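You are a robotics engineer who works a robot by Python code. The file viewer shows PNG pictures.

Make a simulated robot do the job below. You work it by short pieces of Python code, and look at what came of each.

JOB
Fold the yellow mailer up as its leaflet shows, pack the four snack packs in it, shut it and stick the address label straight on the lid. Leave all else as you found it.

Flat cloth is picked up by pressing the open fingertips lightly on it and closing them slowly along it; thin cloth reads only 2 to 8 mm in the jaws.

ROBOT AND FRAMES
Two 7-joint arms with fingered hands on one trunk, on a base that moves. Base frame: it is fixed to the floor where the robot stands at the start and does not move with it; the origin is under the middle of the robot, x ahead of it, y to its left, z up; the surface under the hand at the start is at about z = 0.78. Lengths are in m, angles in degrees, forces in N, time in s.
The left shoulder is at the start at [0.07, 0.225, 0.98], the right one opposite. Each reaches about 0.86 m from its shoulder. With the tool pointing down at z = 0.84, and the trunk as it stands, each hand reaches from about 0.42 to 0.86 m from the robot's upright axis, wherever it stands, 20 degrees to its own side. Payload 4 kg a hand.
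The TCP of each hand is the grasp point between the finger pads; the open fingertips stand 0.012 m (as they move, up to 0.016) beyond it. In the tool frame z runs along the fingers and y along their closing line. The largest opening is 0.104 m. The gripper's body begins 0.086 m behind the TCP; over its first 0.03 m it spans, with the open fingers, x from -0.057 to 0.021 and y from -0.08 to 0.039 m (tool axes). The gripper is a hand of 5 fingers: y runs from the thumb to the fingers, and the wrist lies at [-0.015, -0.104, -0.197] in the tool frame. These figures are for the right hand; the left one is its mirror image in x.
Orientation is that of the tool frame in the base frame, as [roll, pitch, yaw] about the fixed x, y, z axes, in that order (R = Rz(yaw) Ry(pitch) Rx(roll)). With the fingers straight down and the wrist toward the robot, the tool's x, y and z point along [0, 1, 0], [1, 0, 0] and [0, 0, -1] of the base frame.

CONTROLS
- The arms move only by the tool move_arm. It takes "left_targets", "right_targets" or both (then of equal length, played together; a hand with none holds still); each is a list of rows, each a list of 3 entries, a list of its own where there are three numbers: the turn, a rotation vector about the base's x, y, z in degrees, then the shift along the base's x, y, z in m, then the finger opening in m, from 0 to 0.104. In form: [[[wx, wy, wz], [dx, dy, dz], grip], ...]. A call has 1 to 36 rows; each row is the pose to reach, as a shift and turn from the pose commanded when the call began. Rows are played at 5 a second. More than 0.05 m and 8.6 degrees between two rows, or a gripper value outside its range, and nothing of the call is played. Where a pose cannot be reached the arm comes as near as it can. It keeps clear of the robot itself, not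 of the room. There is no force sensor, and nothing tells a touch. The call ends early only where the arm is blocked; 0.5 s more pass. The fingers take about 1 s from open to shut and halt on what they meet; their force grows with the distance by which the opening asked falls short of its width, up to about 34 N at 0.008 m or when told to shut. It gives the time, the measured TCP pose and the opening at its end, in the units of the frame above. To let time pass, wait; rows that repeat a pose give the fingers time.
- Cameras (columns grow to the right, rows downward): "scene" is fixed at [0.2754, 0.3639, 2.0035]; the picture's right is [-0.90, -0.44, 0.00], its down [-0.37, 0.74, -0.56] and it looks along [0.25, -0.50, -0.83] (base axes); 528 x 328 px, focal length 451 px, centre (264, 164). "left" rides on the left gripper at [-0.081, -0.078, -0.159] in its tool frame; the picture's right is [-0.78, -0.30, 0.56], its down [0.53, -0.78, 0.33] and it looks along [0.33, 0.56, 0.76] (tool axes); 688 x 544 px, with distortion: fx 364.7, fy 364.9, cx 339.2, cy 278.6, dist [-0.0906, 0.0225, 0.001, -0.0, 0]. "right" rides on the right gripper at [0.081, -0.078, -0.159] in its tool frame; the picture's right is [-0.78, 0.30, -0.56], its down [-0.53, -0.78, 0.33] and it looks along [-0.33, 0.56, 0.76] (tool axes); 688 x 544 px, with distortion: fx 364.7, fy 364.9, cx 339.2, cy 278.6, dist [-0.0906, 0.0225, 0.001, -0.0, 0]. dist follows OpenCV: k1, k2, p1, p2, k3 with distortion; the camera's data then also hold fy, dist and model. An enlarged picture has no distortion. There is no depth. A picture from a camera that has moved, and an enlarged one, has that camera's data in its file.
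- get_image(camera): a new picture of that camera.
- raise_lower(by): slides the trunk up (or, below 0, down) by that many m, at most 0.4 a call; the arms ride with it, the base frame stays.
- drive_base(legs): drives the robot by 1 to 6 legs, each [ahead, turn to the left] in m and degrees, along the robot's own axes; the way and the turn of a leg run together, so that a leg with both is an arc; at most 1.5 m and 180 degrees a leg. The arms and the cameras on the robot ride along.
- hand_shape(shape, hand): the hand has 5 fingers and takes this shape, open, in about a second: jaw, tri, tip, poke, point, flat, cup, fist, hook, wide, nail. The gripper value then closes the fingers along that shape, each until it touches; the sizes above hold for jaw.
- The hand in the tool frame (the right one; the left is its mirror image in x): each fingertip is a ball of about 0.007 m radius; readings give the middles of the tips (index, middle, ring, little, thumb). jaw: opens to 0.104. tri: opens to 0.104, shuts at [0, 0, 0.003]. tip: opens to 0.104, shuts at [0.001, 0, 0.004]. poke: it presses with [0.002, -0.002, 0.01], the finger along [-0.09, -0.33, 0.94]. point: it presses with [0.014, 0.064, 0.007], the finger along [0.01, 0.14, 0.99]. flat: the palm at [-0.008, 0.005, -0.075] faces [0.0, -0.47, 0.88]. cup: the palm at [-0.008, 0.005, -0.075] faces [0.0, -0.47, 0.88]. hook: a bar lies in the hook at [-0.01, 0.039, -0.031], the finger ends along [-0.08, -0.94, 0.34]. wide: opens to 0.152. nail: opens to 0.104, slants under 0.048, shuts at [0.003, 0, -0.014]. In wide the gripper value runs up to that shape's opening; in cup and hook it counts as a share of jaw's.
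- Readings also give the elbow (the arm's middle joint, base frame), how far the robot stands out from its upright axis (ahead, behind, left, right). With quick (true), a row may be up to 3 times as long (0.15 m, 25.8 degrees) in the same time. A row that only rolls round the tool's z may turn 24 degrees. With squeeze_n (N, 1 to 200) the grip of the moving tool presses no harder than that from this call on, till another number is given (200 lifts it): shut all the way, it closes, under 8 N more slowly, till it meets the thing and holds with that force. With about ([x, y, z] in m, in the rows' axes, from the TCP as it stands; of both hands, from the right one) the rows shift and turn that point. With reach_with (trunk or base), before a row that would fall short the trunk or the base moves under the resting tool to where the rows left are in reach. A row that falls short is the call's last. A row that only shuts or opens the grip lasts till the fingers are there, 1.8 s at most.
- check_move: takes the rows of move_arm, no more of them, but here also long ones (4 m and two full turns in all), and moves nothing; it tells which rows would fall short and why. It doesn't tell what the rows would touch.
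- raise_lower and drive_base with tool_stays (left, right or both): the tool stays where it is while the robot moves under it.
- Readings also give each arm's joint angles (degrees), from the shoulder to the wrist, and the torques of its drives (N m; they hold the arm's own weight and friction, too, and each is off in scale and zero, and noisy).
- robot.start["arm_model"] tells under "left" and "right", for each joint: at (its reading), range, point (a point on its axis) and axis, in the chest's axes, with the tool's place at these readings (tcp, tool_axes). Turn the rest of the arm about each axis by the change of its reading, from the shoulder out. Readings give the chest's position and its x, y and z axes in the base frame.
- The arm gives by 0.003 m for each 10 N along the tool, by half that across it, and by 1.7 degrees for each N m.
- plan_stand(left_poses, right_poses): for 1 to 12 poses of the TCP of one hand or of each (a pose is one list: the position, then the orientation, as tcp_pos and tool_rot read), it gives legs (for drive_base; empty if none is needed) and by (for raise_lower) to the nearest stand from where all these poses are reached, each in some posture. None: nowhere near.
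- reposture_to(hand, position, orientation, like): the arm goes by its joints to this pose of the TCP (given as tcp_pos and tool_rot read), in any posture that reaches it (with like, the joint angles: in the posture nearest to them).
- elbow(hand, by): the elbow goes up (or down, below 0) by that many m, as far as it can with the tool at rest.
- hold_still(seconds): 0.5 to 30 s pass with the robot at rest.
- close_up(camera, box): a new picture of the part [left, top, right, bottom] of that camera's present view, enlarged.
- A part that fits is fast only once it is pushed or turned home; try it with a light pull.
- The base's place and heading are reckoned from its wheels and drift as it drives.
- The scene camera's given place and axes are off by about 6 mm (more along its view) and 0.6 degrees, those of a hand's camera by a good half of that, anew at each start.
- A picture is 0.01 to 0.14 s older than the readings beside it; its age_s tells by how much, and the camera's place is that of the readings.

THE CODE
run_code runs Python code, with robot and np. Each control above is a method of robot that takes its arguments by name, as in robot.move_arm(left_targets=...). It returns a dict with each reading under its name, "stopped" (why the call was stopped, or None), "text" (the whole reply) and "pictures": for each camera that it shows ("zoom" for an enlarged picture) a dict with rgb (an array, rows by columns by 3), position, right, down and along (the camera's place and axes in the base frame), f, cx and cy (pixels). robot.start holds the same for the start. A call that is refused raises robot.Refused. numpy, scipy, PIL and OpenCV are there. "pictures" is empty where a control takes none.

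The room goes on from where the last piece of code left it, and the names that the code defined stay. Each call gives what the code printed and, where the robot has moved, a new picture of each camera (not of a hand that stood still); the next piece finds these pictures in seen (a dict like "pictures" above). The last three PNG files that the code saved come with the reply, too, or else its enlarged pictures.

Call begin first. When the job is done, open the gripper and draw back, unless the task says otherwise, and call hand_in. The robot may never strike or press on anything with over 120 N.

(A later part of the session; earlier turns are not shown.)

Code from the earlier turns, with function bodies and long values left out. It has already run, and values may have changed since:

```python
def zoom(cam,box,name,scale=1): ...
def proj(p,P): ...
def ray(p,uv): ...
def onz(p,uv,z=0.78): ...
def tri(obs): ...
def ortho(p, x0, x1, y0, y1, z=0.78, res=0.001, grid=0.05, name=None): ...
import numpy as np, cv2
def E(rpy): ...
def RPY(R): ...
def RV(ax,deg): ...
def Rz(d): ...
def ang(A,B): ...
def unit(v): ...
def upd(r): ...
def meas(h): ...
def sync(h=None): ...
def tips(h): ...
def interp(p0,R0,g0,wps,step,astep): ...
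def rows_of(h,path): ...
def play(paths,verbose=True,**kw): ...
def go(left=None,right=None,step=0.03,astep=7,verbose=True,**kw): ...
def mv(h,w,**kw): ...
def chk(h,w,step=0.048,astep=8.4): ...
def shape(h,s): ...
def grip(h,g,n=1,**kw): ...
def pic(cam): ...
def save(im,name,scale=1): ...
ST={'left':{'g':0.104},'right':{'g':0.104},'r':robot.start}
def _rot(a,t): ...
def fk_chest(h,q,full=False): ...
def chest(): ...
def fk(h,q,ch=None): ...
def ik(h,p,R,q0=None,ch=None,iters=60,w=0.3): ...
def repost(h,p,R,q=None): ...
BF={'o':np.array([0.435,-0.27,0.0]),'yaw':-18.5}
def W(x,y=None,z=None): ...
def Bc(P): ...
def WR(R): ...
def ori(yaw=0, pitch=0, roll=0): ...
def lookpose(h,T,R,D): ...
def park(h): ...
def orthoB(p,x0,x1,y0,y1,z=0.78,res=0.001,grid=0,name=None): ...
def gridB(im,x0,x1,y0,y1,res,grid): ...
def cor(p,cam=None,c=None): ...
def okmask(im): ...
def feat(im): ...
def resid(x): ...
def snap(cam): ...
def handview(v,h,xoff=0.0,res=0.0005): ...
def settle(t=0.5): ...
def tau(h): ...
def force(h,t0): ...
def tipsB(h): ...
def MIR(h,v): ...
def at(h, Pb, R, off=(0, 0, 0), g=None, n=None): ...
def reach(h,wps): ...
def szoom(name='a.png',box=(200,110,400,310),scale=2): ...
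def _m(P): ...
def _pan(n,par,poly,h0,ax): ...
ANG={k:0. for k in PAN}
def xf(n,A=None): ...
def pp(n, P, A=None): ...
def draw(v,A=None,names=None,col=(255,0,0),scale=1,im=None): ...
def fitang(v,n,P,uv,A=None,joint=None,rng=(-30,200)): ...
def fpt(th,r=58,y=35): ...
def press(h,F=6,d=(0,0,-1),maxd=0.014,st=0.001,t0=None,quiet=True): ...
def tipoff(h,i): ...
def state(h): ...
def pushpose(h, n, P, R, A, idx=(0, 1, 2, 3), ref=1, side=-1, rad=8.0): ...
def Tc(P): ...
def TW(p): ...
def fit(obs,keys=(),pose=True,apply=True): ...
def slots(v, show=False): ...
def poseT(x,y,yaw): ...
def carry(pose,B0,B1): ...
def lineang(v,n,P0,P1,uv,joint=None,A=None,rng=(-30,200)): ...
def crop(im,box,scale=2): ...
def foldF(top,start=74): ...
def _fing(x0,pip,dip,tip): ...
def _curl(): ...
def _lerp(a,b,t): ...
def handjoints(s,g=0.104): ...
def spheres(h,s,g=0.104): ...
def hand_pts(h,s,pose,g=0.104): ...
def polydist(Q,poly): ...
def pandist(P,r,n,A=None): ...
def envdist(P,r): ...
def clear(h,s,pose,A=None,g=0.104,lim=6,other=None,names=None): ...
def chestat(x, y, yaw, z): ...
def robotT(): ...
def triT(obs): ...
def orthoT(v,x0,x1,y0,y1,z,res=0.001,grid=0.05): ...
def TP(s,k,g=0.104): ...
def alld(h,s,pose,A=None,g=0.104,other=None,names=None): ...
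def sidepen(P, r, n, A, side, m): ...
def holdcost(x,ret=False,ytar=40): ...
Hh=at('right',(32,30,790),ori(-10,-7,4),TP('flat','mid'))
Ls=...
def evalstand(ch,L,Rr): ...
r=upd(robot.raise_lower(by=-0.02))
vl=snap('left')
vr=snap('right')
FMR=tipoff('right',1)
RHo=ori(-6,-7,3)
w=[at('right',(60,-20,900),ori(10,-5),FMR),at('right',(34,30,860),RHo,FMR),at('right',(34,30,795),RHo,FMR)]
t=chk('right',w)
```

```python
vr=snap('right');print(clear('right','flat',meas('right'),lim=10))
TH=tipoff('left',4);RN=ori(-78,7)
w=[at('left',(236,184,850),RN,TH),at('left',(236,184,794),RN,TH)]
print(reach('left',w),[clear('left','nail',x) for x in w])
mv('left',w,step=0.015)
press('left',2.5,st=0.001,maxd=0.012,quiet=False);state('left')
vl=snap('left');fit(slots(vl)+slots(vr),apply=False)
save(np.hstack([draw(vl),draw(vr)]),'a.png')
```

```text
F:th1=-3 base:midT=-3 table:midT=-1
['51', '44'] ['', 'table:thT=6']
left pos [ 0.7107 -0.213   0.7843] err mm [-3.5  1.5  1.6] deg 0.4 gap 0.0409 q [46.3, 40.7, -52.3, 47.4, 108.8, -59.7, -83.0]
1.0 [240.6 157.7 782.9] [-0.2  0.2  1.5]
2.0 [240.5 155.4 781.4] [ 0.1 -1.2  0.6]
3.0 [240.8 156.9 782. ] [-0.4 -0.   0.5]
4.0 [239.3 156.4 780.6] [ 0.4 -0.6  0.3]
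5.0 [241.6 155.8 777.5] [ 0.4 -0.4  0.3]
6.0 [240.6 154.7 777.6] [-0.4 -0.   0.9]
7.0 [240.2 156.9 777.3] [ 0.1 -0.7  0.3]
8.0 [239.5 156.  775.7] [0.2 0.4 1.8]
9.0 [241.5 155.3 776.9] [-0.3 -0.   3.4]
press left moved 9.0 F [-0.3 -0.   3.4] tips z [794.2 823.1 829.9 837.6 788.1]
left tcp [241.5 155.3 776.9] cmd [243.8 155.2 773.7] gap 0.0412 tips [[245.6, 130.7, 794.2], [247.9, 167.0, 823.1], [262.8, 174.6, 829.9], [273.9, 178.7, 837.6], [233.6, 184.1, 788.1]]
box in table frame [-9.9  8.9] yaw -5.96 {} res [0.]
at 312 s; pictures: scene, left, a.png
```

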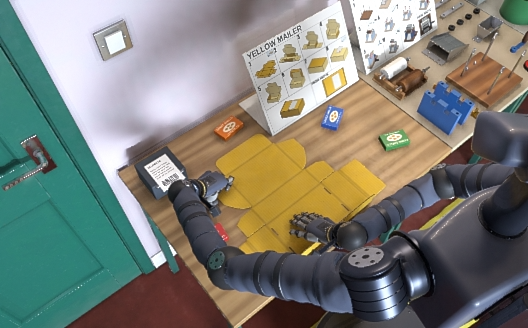

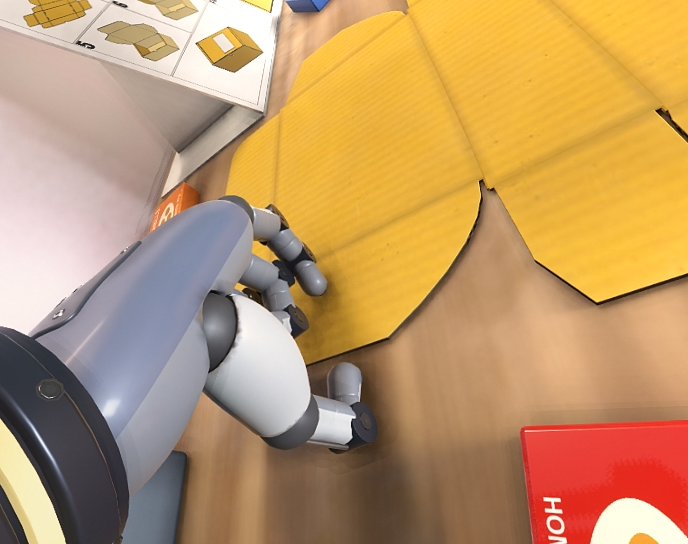

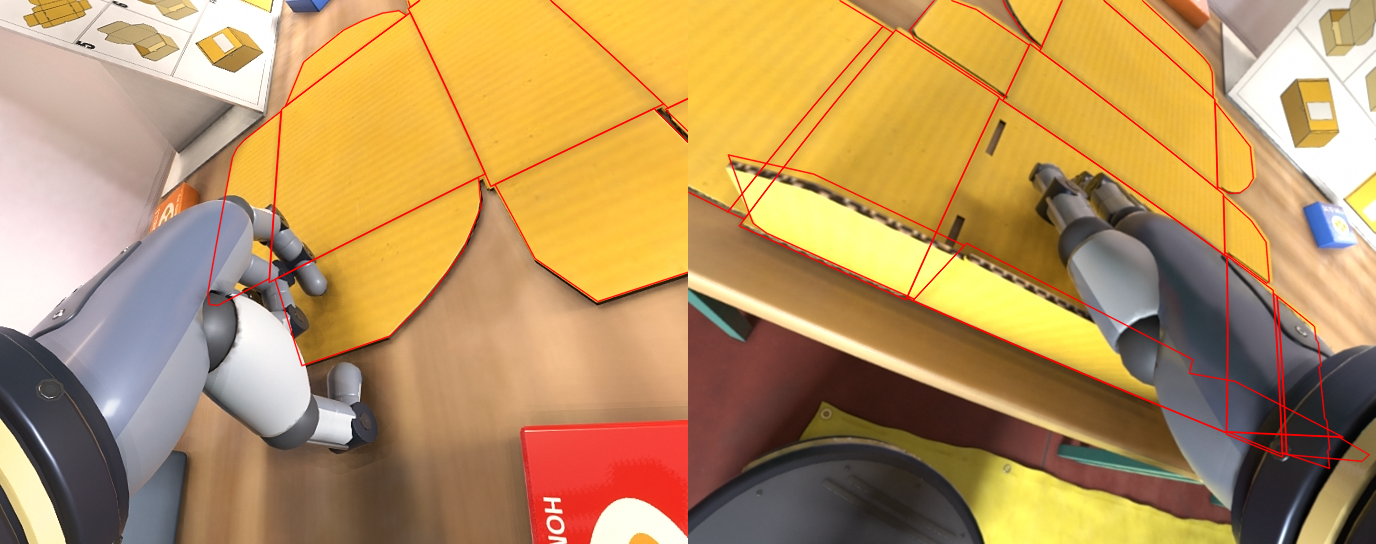

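```python
t0=ST['left']['t0'];ims=[]
for i in range(9):
    mv('left',(ST['left']['p']+Rz(BF['yaw'])@np.array([0,-0.002,0]),None),verbose=False);settle()
    F=force('left',t0);print(i,np.round(F,1),tipsB('left')[4],tipsB('left')[0])
    if i in(3,5,7,8) or F[1]>7: ims.append(robot.close_up(camera='left',box=[280,290,430,410])['pictures']['zoom']['rgb'])
    if F[1]>7: break
save(np.hstack([cv2.resize(i,(344,272)) for i in ims]),'a.png')
```

```text
0 [0.8 0.3 3. ] [232.5 183.3 788.5] [245.7 130.4 794.1]
1 [0.3 0.4 2.9] [231.9 180.6 788.1] [245.2 127.7 793.6]
2 [-0.9  1.7  4.7] [231.2 179.4 787.8] [244.6 126.5 793.3]
3 [-0.9  1.3  4.5] [231.7 177.2 787.9] [245.  124.3 793.4]
4 [0.1 1.7 3.3] [232.5 175.9 789.3] [245.7 123.  794.8]
5 [0.1 3.1 4.4] [232.8 174.9 788.2] [246.  121.2 793.5]
6 [-0.5  5.3  6. ] [232.8 173.9 788.3] [246.  120.3 793.6]
7 [0.7 5.1 4.2] [231.3 172.6 787.6] [244.5 118.9 792.9]
8 [0.9 4.7 3.6] [230.6 169.1 787.9] [244.1 116.9 792.9]
at 322 s; pictures: scene, left, a.png
```

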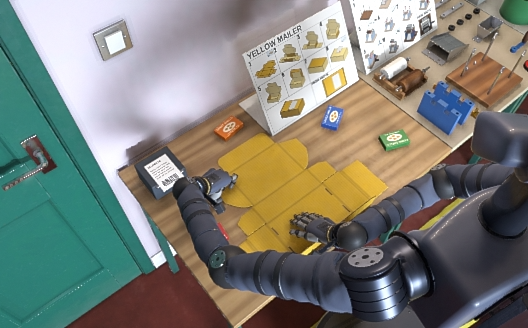

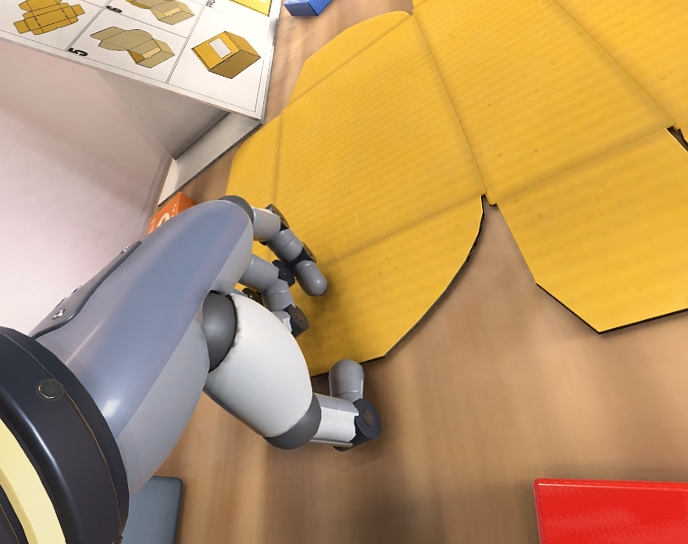

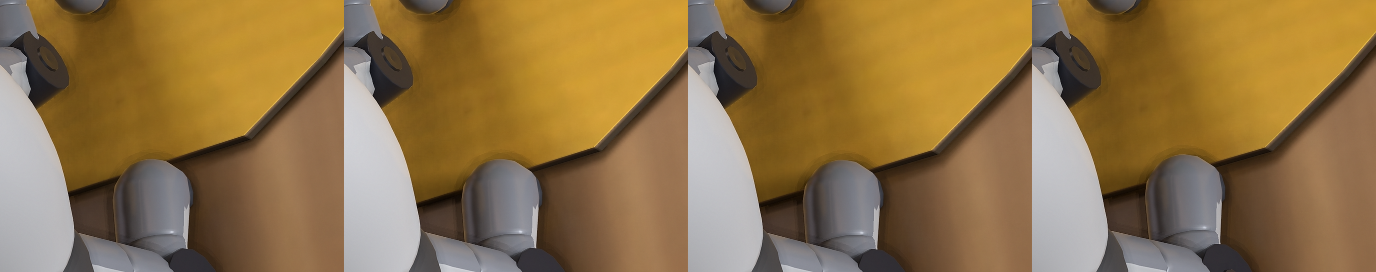

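```python
ims=[]
for i in range(4):
    mv('left',(ST['left']['p']+Rz(BF['yaw'])@np.array([0,-0.0005,0.004]),None),verbose=False);settle()
    F=force('left',t0);print(i,np.round(F,1),tipsB('left')[4],tipsB('left')[0])
    ims.append(robot.close_up(camera='left',box=[280,290,430,410])['pictures']['zoom']['rgb'])
save(np.hstack([cv2.resize(i,(344,272)) for i in ims]),'a.png')
```

```text
0 [0.5 2.8 1. ] [231.5 167.6 788.8] [245.1 114.6 795. ]
1 [ 0.2  2.7 -0.8] [230.7 166.5 793.6] [244.4 113.8 800. ]
2 [-0.1  0.   1.4] [232.6 164.9 799.3] [244.8 112.9 804.5]
3 [-0.5  0.3  1.1] [232.5 164.1 803.3] [244.6 112.2 808.5]
at 327 s; pictures: scene, left, a.png
```

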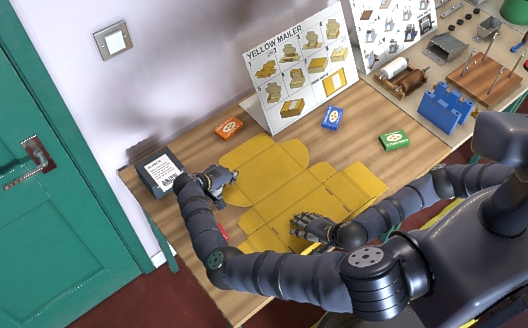

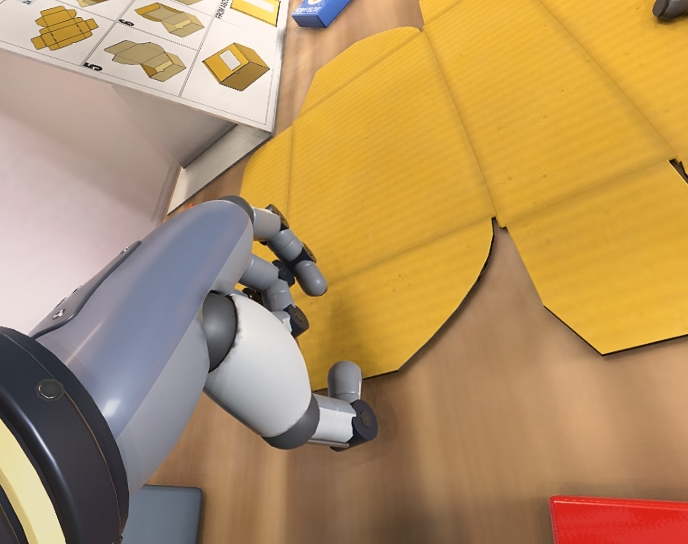

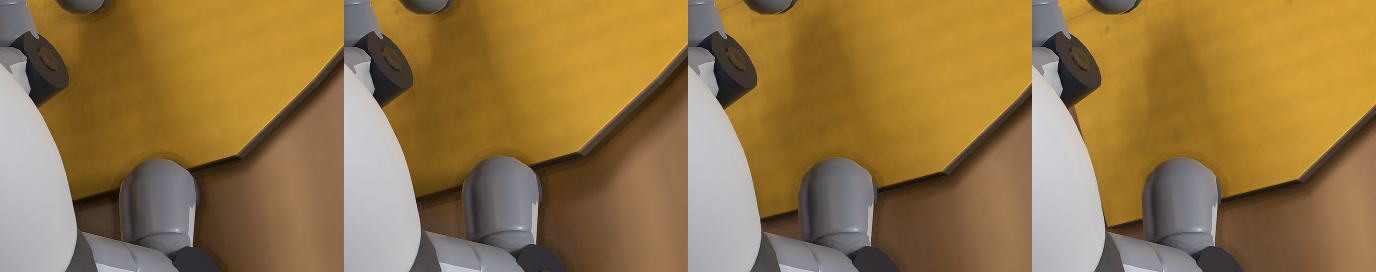

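```python
mv('right',[(ST['right']['p']+[0,0,0.03],None),at('right',(34,30,880),RHo,FMR),(W(-0.03,-0.06,0.95),ori(10,-5))],step=0.02)
mv('left',[(ST['left']['p']+[0,0,0.05],None),(W(0.14,0.22,0.95),ori(-65,5))])
shape('left','flat');shape('right','jaw')
vl=snap('left');vr=snap('right');fit(slots(vl)+slots(vr))
RLf=ori(-85,15);FM=tipoff('left',1)
wl=[at('left',(228,215,850),RLf,FM),at('left',(228,200,793),RLf,FM)]
wr=[at('right',(-75,70,900),ori(0,0),g=0.04),at('right',(-75,70,825),ori(0,0))]
print(reach('left',wl),[clear('left','flat',x,lim=12) for x in wl]);print(reach('right',wr),[clear('right','jaw',x,g=0.04,lim=12) for x in wr])
print(chk('left',wl));print(chk('right',wr))
save(np.hstack([draw(vl),draw(vr)]),'a.png')
```

```text
right pos [ 0.378  -0.3017  0.9512] err mm [ 1.1 -0.4  1.2] deg 0.3 gap 0.0956 q [61.6, 16.8, -79.8, 121.9, 36.1, -95.1, 69.6]
left pos [ 0.6436 -0.1123  0.9495] err mm [-1.6  1.1 -0.5] deg 0.3 gap 0.0397 q [41.5, 80.0, -52.9, 101.0, 109.1, -46.8, -44.8]
box in table frame [-13.4   9.4] yaw -6.52 {} res [1.  0.2 0.6 0.3 0.5 0.  0.4]
['5', 'X22'] ['', 'red:th2=-2 table:midT=5']
['9', '17'] ['', '']
left hand would fall short: row 2 (row 2: the arm is stretched; short by 0.061 m and 0.0 degrees; the last pose is in reach with the trunk moved by -0.05 m; with reach_with the robot looks for a place from which the rows are in reach)
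left fingertips at the last pose, as now bent (base frame): [[0.698, -0.155, 0.797], [0.715, -0.173, 0.794], [0.739, -0.172, 0.797], [0.768, -0.156, 0.802], [0.685, -0.104, 0.808]]
every row is in reach
right fingertips at the last pose, as now bent (base frame): [[0.442, -0.183, 0.822], [0.436, -0.199, 0.821], [0.43, -0.213, 0.825], [0.421, -0.227, 0.844], [0.333, -0.138, 0.825]]
at 336 s; pictures: scene, right, left, a.png
```

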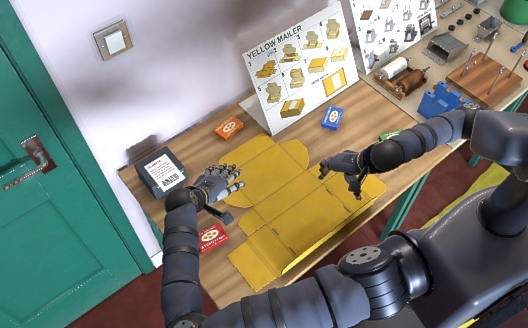

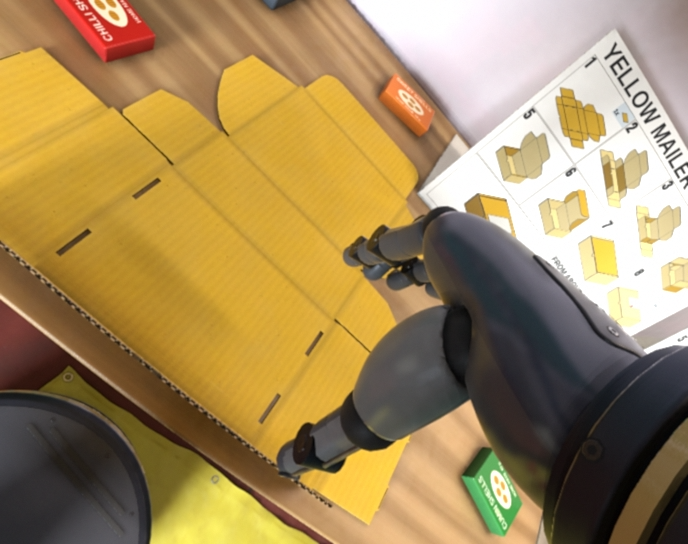

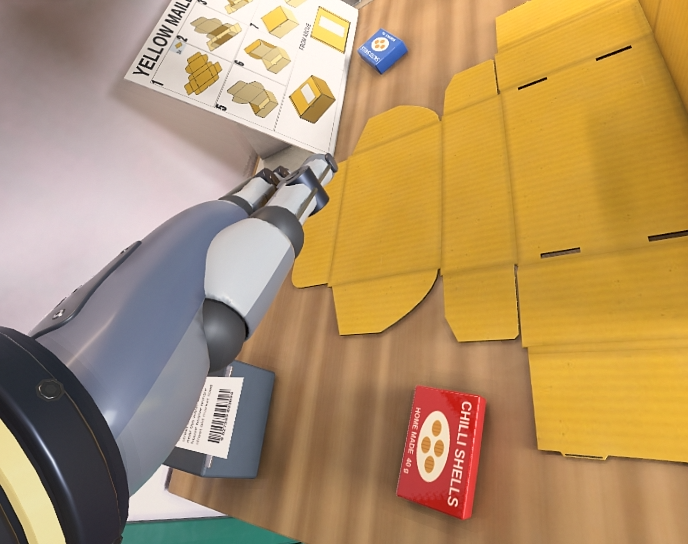

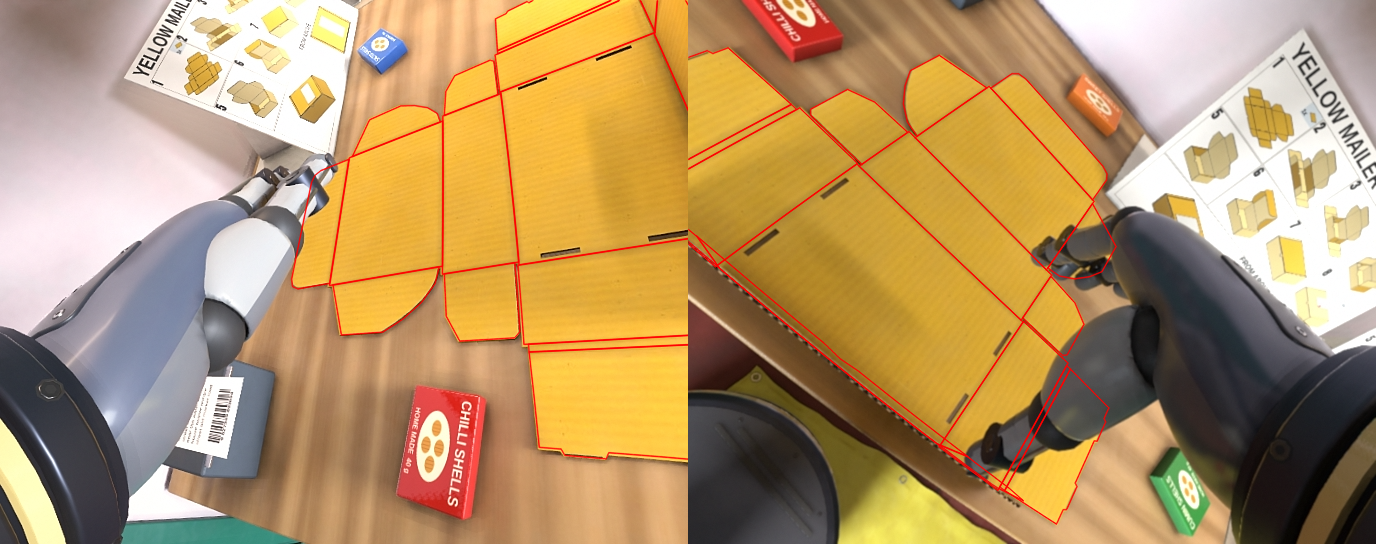

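```python
print(lineang(vr,'F',(-146.5,-113),(-146.5,113),(150,372),rng=(50,130)),lineang(vr,'F',(-146.5,-113),(-146.5,113),(60,292),rng=(50,130)))
ANG['F']=85
RLf=ori(-72,15)
wl=[at('left',(180,205,815),RLf,FM),at('left',(207,120,815),RLf,FM)]
wr=[at('right',(-79,70,880),ori(10,-10)),at('right',(-79,70,825),ori(0,-3)),at('right',(-79,70,905),ori(0,-3,-8)),at('right',(34,30,785),ori(-6,-10,3),FMR)]
print([clear('left','flat',x,lim=12,names=['F']) for x in wl])
for z in (1.16,1.2,1.235): print(z,evalstand(chestat(-435,37,-19.1,z),wl,wr))
```

```text
(82.5, 0.4) (84.75, 1.2)
['red:idx2=7', '']
1.16  49  50 |  15  12   4  18 |
1.2  48  50 |  16  15   5  20 |
1.235  47  50 |  18  16   8  21 |
at 336 s; pictures: none, as the robot has not moved
```

```python
FM=tipoff('left',1)
mv('left',[at('left',(175,215,880),RLf,FM),at('left',(175,212,817),RLf,FM)],step=0.02)
RP=ori(0,-4)
w=[at('right',(-79,20,910),ori(10,-10),g=0.04),at('right',(-79,72,880),ori(3,-8)),at('right',(-79,72,820),RP)]
print(chk('right',w))
mv('right',w,step=0.02);settle();state('right')
save(snap('right'),'a.png')
grip('right',0.0,squeeze_n=12);settle(1);state('right')
```

```text
left pos [ 0.6749 -0.0421  0.772 ] err mm [-0.9  1.4  1. ] deg 0.3 gap 0.0 q [24.7, 64.5, -50.9, 62.1, 141.1, -55.1, -104.2]
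every row is in reach
right fingertips at the last pose, as now bent (base frame): [[0.439, -0.179, 0.813], [0.433, -0.195, 0.812], [0.427, -0.21, 0.816], [0.419, -0.224, 0.835], [0.33, -0.134, 0.824]]
right pos [ 0.3848 -0.1595  0.8186] err mm [ 0.4 -0.2 -1.4] deg 0.2 gap 0.0391 q [42.8, -5.6, -94.8, 99.9, 10.3, -97.5, 86.7]
right tcp [-78.4  72.1 819.1] cmd [-79.  72. 820.] gap 0.0391 tips [[-51.9, 78.3, 813.0], [-51.2, 61.0, 813.2], [-50.8, 45.2, 817.5], [-48.0, 30.4, 829.1], [-105.5, 72.3, 818.2]]
right pos [ 0.3843 -0.1602  0.8191] err mm [-0.1 -0.9 -0.9] deg 0.5 gap 0.0 q [42.9, -5.6, -94.8, 99.9, 10.4, -97.4, 86.5]
right tcp [-78.6  72.  821. ] cmd [-79.  72. 820.] gap 0.0 tips [[-73.1, 79.0, 816.6], [-73.1, 61.6, 816.8], [-73.9, 44.8, 819.3], [-74.9, 30.2, 832.4], [-86.0, 71.3, 818.6]]
at 349 s; pictures: scene, right, left, a.png
```

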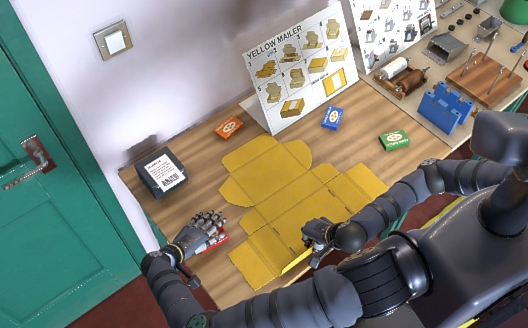

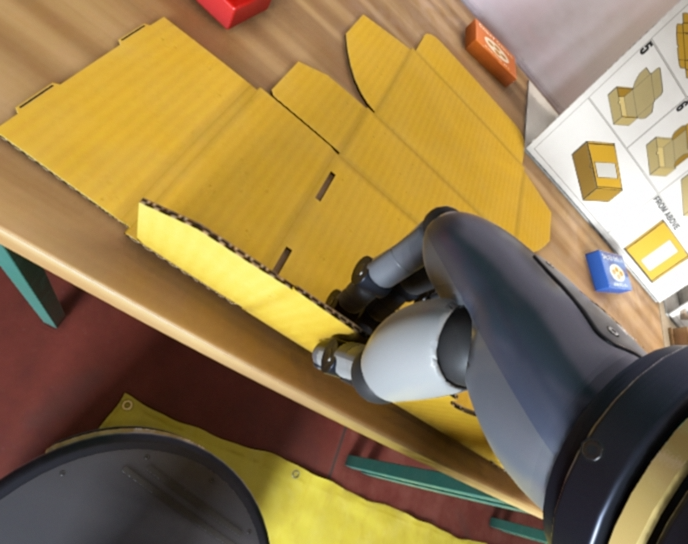

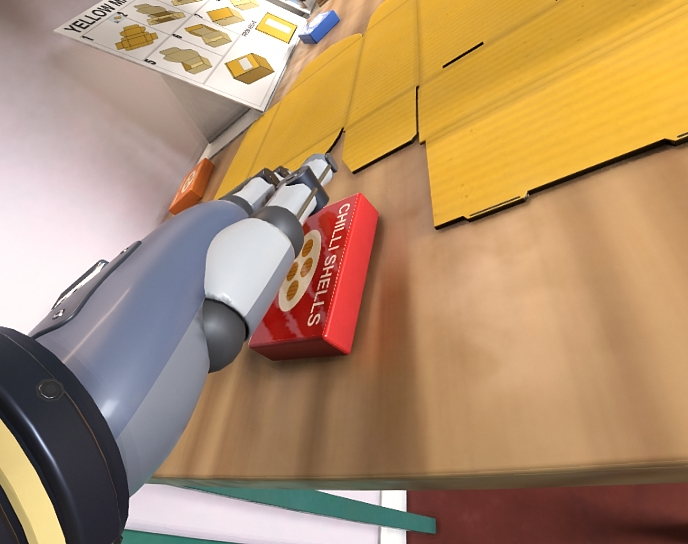

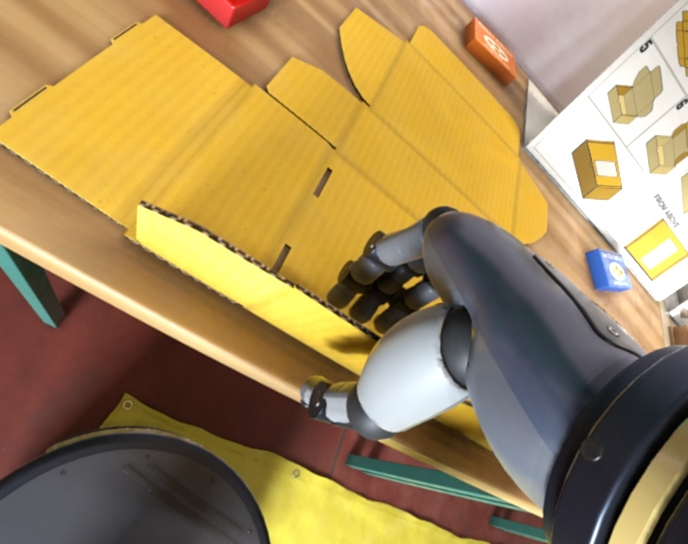

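```python
p0,R0=ST['right']['p'].copy(),ST['right']['R'].copy()
R1=Rz(5.5)@R0
mv('right',(p0+[0,0,0.003],R1),astep=1.2);settle()
vr=snap('right');vl=snap('left');ob=slots(vr)+slots(vl);print(len(ob));fit(ob)
aw=Rz(BF['yaw'])@np.array([0.858,0.514,0])
mv('right',(p0+[0,0,0.080]+Rz(BF['yaw'])@np.array([0.0,-0.012,0]),RV(aw,12)@R1),step=0.008);settle(1);state('right')
```

```text
right pos [ 0.3852 -0.1605  0.8235] err mm [ 0.8 -1.2  0.5] deg 0.3 gap 0.0 q [41.0, -4.2, -92.6, 101.5, 8.9, -95.5, 79.6]
3
box in table frame [-10.3   5.5] yaw -2.88 {} res [ 4.2 31.7  2.1]
right pos [ 0.3799 -0.1708  0.9016] err mm [-0.  -0.3  1.6] deg 0.1 gap 0.0 q [43.3, 0.4, -79.6, 113.0, 21.9, -97.7, 76.7]
right tcp [-77.5  68.3 901.1] cmd [-77.5  68.6 900. ] gap 0.0 tips [[-71.8, 74.5, 897.5], [-72.3, 59.0, 894.6], [-72.5, 42.8, 895.2], [-71.8, 25.3, 904.2], [-84.1, 68.3, 899.3]]
at 355 s; pictures: scene, right
```

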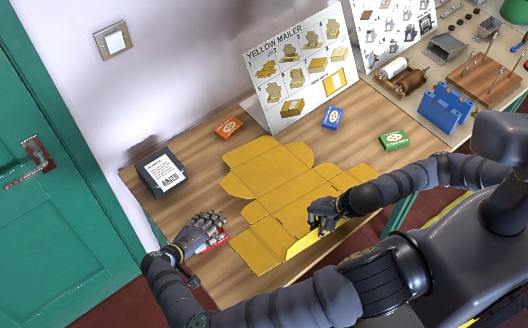

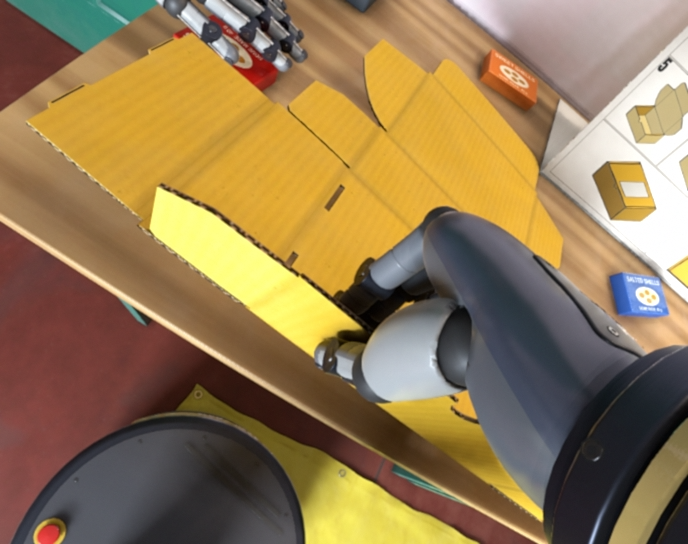

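```python
vl=snap('left');vr=snap('right');sc=snap('scene')
def triB(obs):
    X,e=tri(obs);return np.round(Bc(X)*1000,1),np.round(np.array(e)*1000,1)
print(triB([(vr,(381,40)),(sc,(220,185))]),triB([(vr,(315,80)),(sc,(241,213))]),triB([(vr,(27,123)),(sc,(258,276))]))
state('left');save(vl,'a.png')
```

```text
(array([251. , 145. , 840.3]), array([2.5, 2.5])) (array([128.2, 167.3, 856.1]), array([0.5, 0.5])) (array([-53.4, 265. , 892.2]), array([0.3, 0.3]))
left tcp [148.7 296.7 771.6] cmd [150.4 296.1 771. ] gap 0.0 tips [[158.8, 210.0, 820.1], [183.5, 204.7, 817.3], [202.8, 219.1, 819.5], [218.0, 249.4, 825.2], [119.4, 245.0, 831.5]]
at 356 s; pictures: scene, a.png
```

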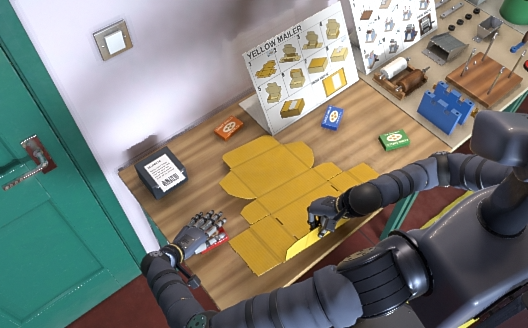

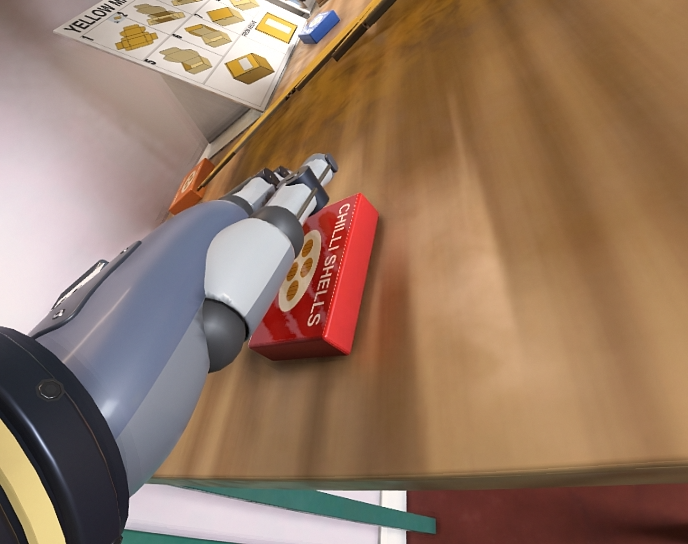

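```python
BF.update(poseT(-12,8,-6))
RLf=ori(-76,17)
w=[at('left',(185,160,816),RLf,FM),at('left',(192,85,808),RLf,FM)]
print(reach('left',w),[clear('left','flat',x,lim=12,names=['F']) for x in w])
settle();t0=tau('left')
mv('left',w,step=0.012);settle();print(np.round(force('left',t0),1))
mv('right',[(p0+[0,0,0.04]+Rz(BF['yaw'])@np.array([0.002,-0.003,0]),RV(aw,3)@R1),(p0+[0,0,0.003]+Rz(BF['yaw'])@np.array([0.004,0,0]),RV(Rz(BF['yaw'])@np.array([0,1,0]),-3)@R1)],step=0.008)
settle();print(np.round(force('left',t0),1))
vr=snap('right');vl=snap('left');save(np.hstack([draw(vl,{'B':15}),draw(vr,{'B':15})]),'a.png')
```

```text
['44', '56'] ['', '']
left pos [ 0.6409 -0.1659  0.7614] err mm [-2.4  1.4  2.8] deg 0.2 gap 0.0 q [31.5, 54.4, -55.7, 66.7, 132.0, -47.2, -95.4]
[-1.4  3.6  1.7]
right pos [ 0.3879 -0.1612  0.8243] err mm [-0.1 -0.2  1.3] deg 0.3 gap 0.0 q [39.9, -3.8, -92.8, 101.9, 5.0, -94.9, 79.1]
[-1.2  5.1  1.8]
at 364 s; pictures: scene, right, left, a.png
```

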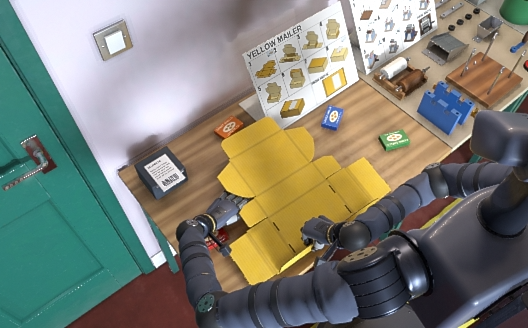

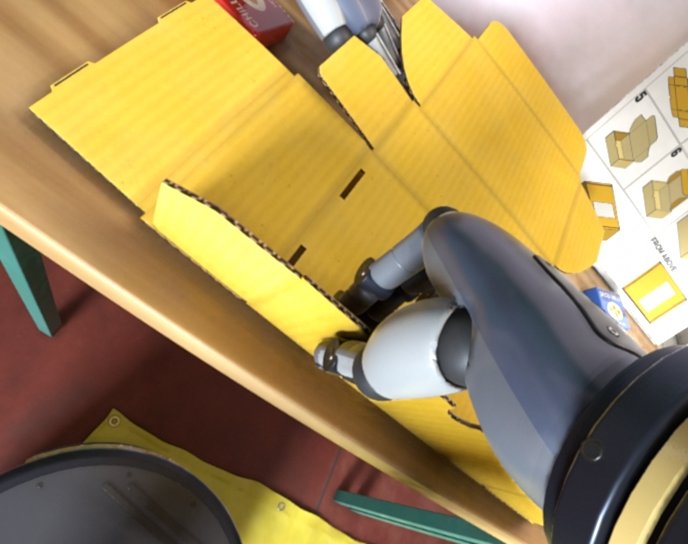

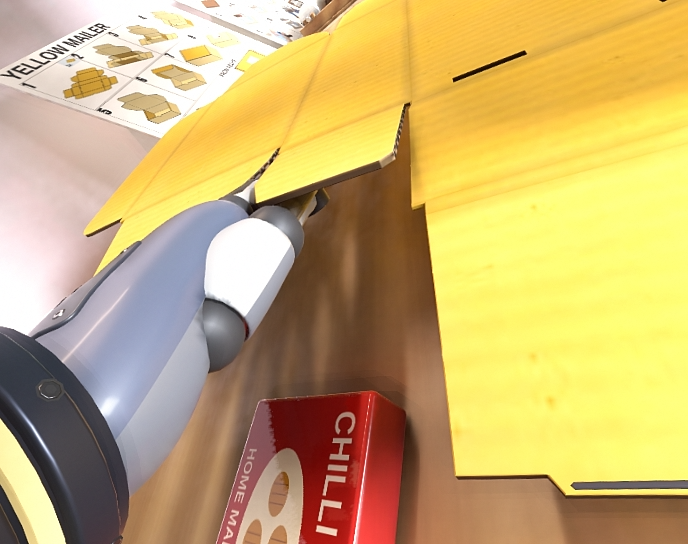

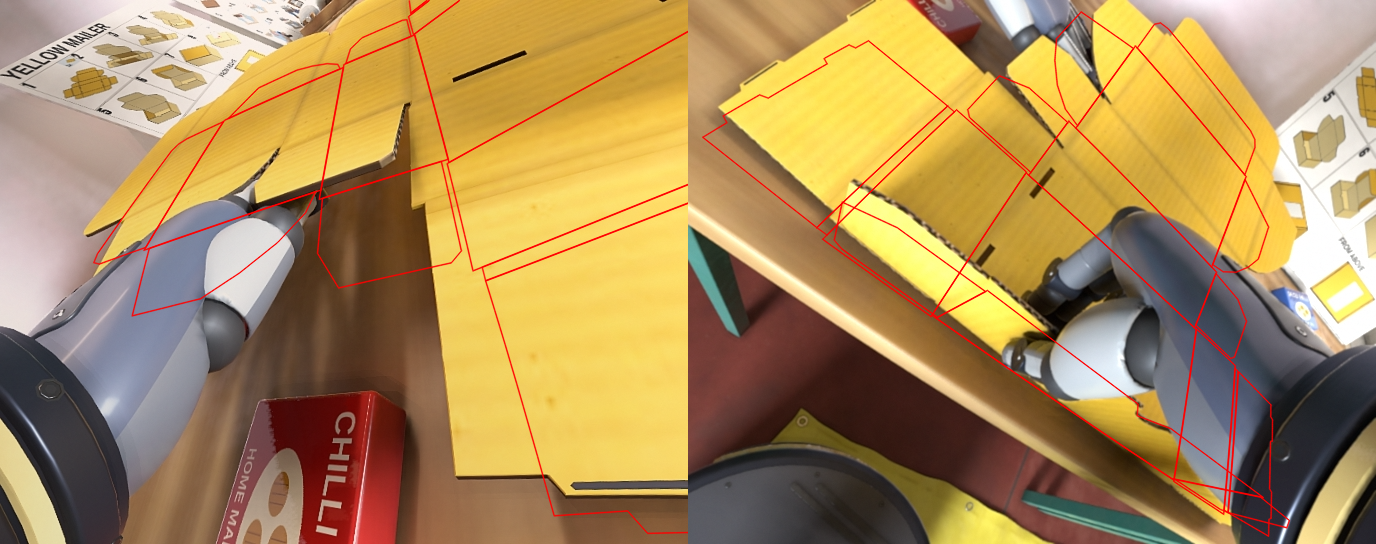

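```python
mv('left',at('left',(210,85,808),RLf,FM),step=0.006)
mv('right',(None,None,0.035),squeeze_n=200);settle()
mv('right',[(W(-0.075,0.07,0.885),ori(3,-8)),(W(-0.05,0.0,0.93),ori(5,-10))],step=0.015)
shape('right','flat')
vr=snap('right');sc=snap('scene');save(np.hstack([draw(vr,{'B':15}),cv2.resize(crop(draw(sc,{'B':15}),(190,100,410,300),1),(598,544),interpolation=cv2.INTER_CUBIC)]),'a.png')
```

```text
left pos [ 0.6581 -0.1747  0.7595] err mm [-1.6  0.2  0.9] deg 0.2 gap 0.0 q [34.1, 51.2, -55.5, 60.9, 131.1, -50.1, -96.1]
right pos [ 0.3884 -0.1614  0.8246] err mm [ 0.4 -0.4  1.6] deg 0.4 gap 0.032 q [39.9, -3.7, -92.9, 101.9, 5.0, -94.8, 79.1]
right pos [ 0.3792 -0.2386  0.9299] err mm [-1.2  0.4 -0.1] deg 0.3 gap 0.032 q [59.9, 4.9, -83.7, 114.8, 35.6, -101.9, 80.0]
at 372 s; pictures: scene, right, left, a.png
```

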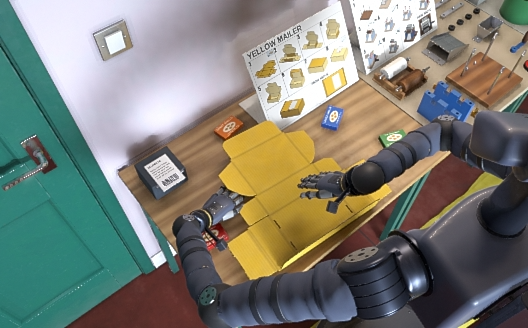

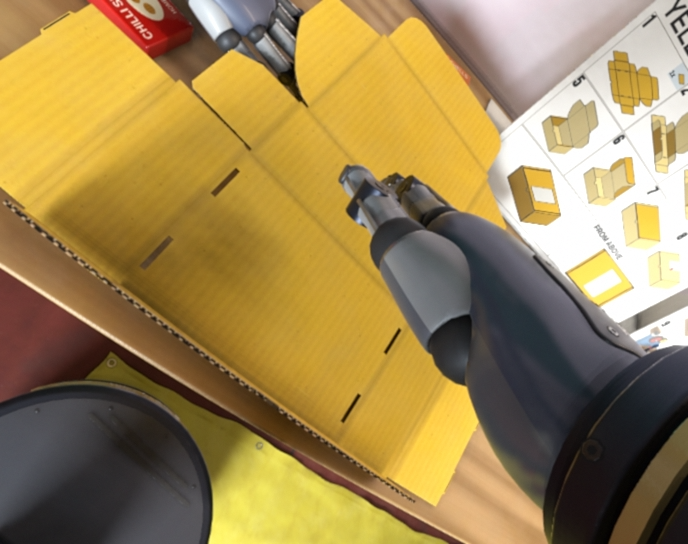

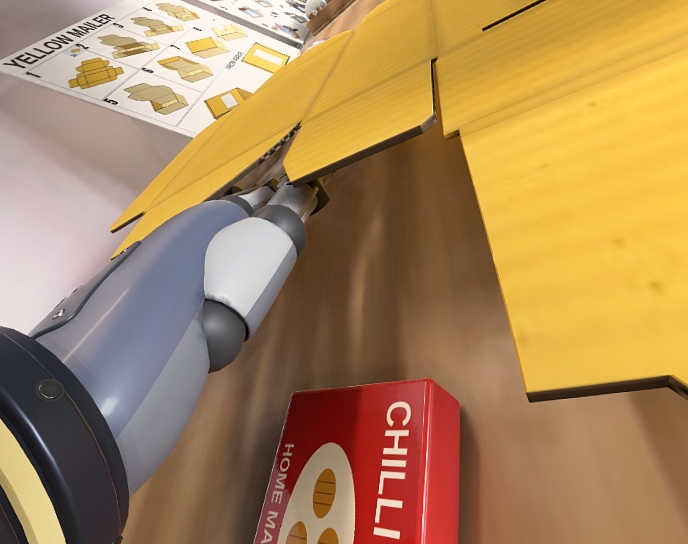

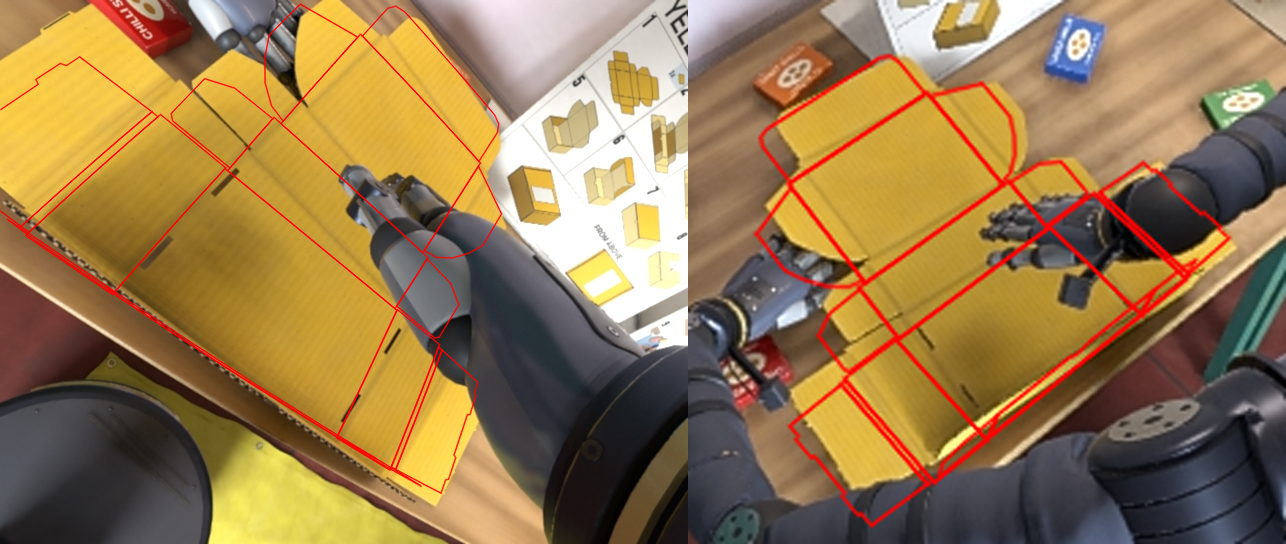

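```python
FMR=tipoff('right',1)
RHo=ori(-8,-10,4)
w=[at('right',(30,25,870),RHo,FMR),at('right',(28,25,830),RHo,FMR)]
mv('right',w,step=0.015);settle();tR=tau('right')
mv('right',at('right',(28,25,790),RHo,FMR),step=0.005)
press('right',10,st=0.002,maxd=0.02,t0=tR);state('right');print(clear('right','flat',meas('right'),lim=10))
vr=snap('right');vl=snap('left');ob=slots(vr)+slots(vl);print(len(ob));fit(ob,apply=False)
save(np.hstack([draw(vl,{'B':25}),draw(vr,{'B':25})]),'a.png')
```

```text
right pos [ 0.3779 -0.1825  0.8298] err mm [-0.1 -1.8 -0.6] deg 0.1 gap 0.0961 q [47.5, -1.7, -93.2, 103.1, 20.6, -97.2, 96.1]
right pos [ 0.3799 -0.181   0.7931] err mm [ 1.9 -0.3  2.7] deg 1.2 gap 0.0961 q [45.9, -1.3, -96.8, 99.1, 17.2, -92.4, 97.7]
press right moved 4.0 F [ 3.6 -1.8 10.5] tips z [802.  793.4 799.6 811.5 831.2]
right tcp [-73.1  51.6 791. ] cmd [-76.6  51.8 786.4] gap 0.0961 tips [[25.7, 47.7, 802.0], [31.7, 24.3, 793.4], [22.0, 2.8, 799.6], [-1.6, -17.4, 811.5], [-4.6, 78.4, 831.2]]
base:midT=4 table:midT=6
3
box in table frame [  7.  -11.8] yaw 4.16 {} res [13.  17.5  4.2]
at 381 s; pictures: scene, right, a.png
```

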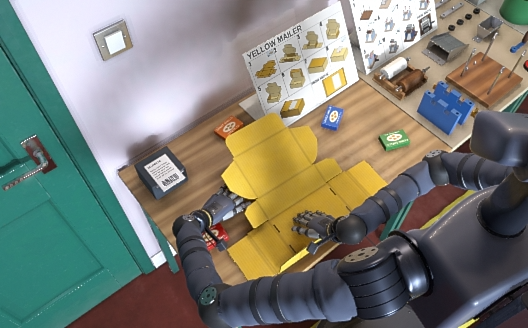

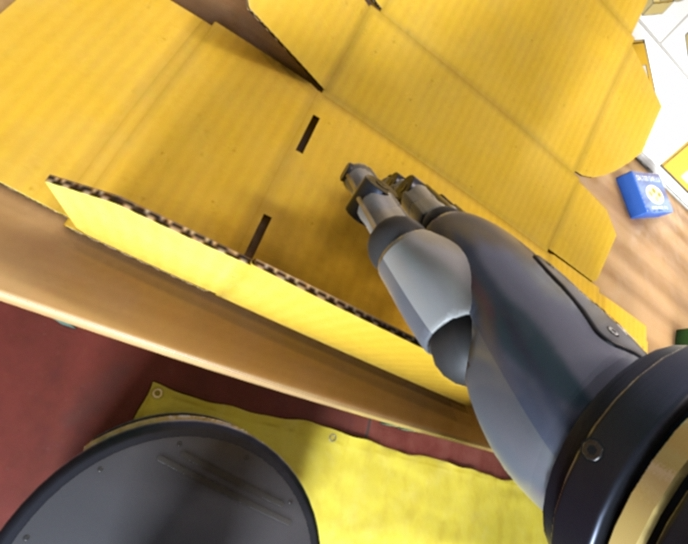

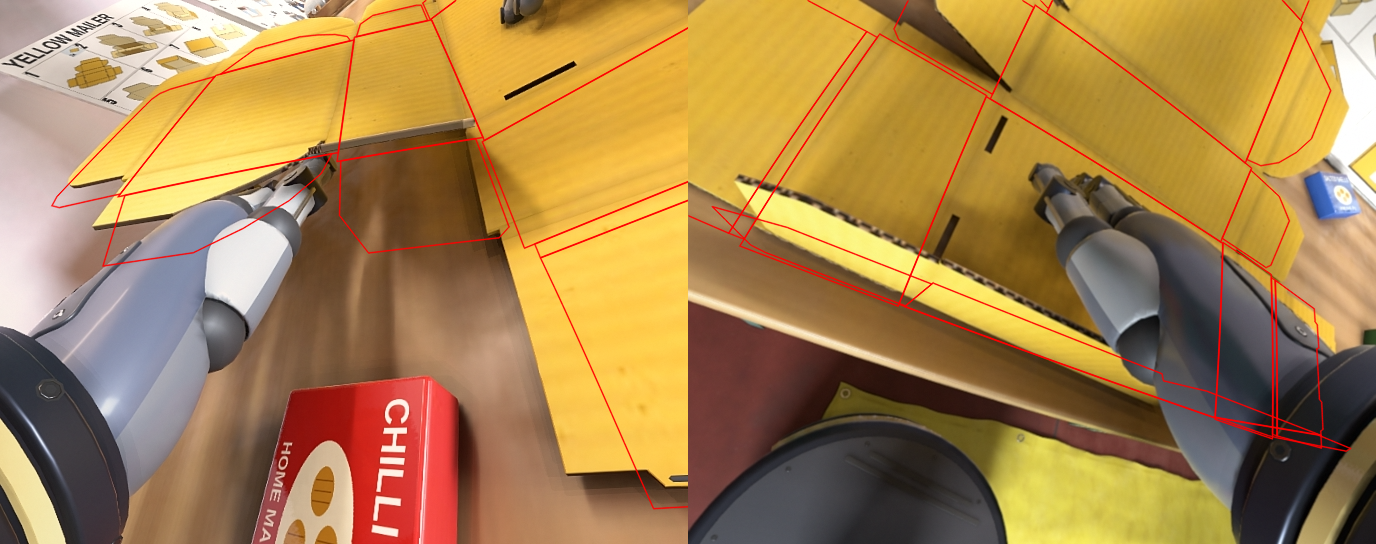

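```python
press('right',18,st=0.002,maxd=0.016,t0=tR);state('right');print(clear('right','flat',meas('right'),lim=10))
vr=snap('right');vl=snap('left');ob=slots(vr)+slots(vl);print([(o[0]['cam'],o[2]) for o in ob]);fit(ob,apply=False)
save(np.hstack([draw(vl,{'B':25}),draw(vr,{'B':25})]),'a.png')
```

```text
press right moved 14.0 F [ 2.8 -2.2 19. ] tips z [793.7 785.9 791.4 802.6 821.8]
right tcp [-73.   52.2 779.6] cmd [-76.6  51.8 772.4] gap 0.0961 tips [[25.5, 48.7, 793.7], [32.4, 25.1, 785.9], [22.0, 3.7, 791.4], [-1.9, -16.4, 802.6], [-5.8, 79.5, 821.8]]
base:midT=-4 table:midT=-2 F:th1=3
[('right', (40, 109.7, 0.3)), ('left', (40, 109.7, 0.3))]
box in table frame [-13.8   3.1] yaw -6.92 {} res [5.7 1.7]
at 391 s; pictures: scene, right, a.png
```

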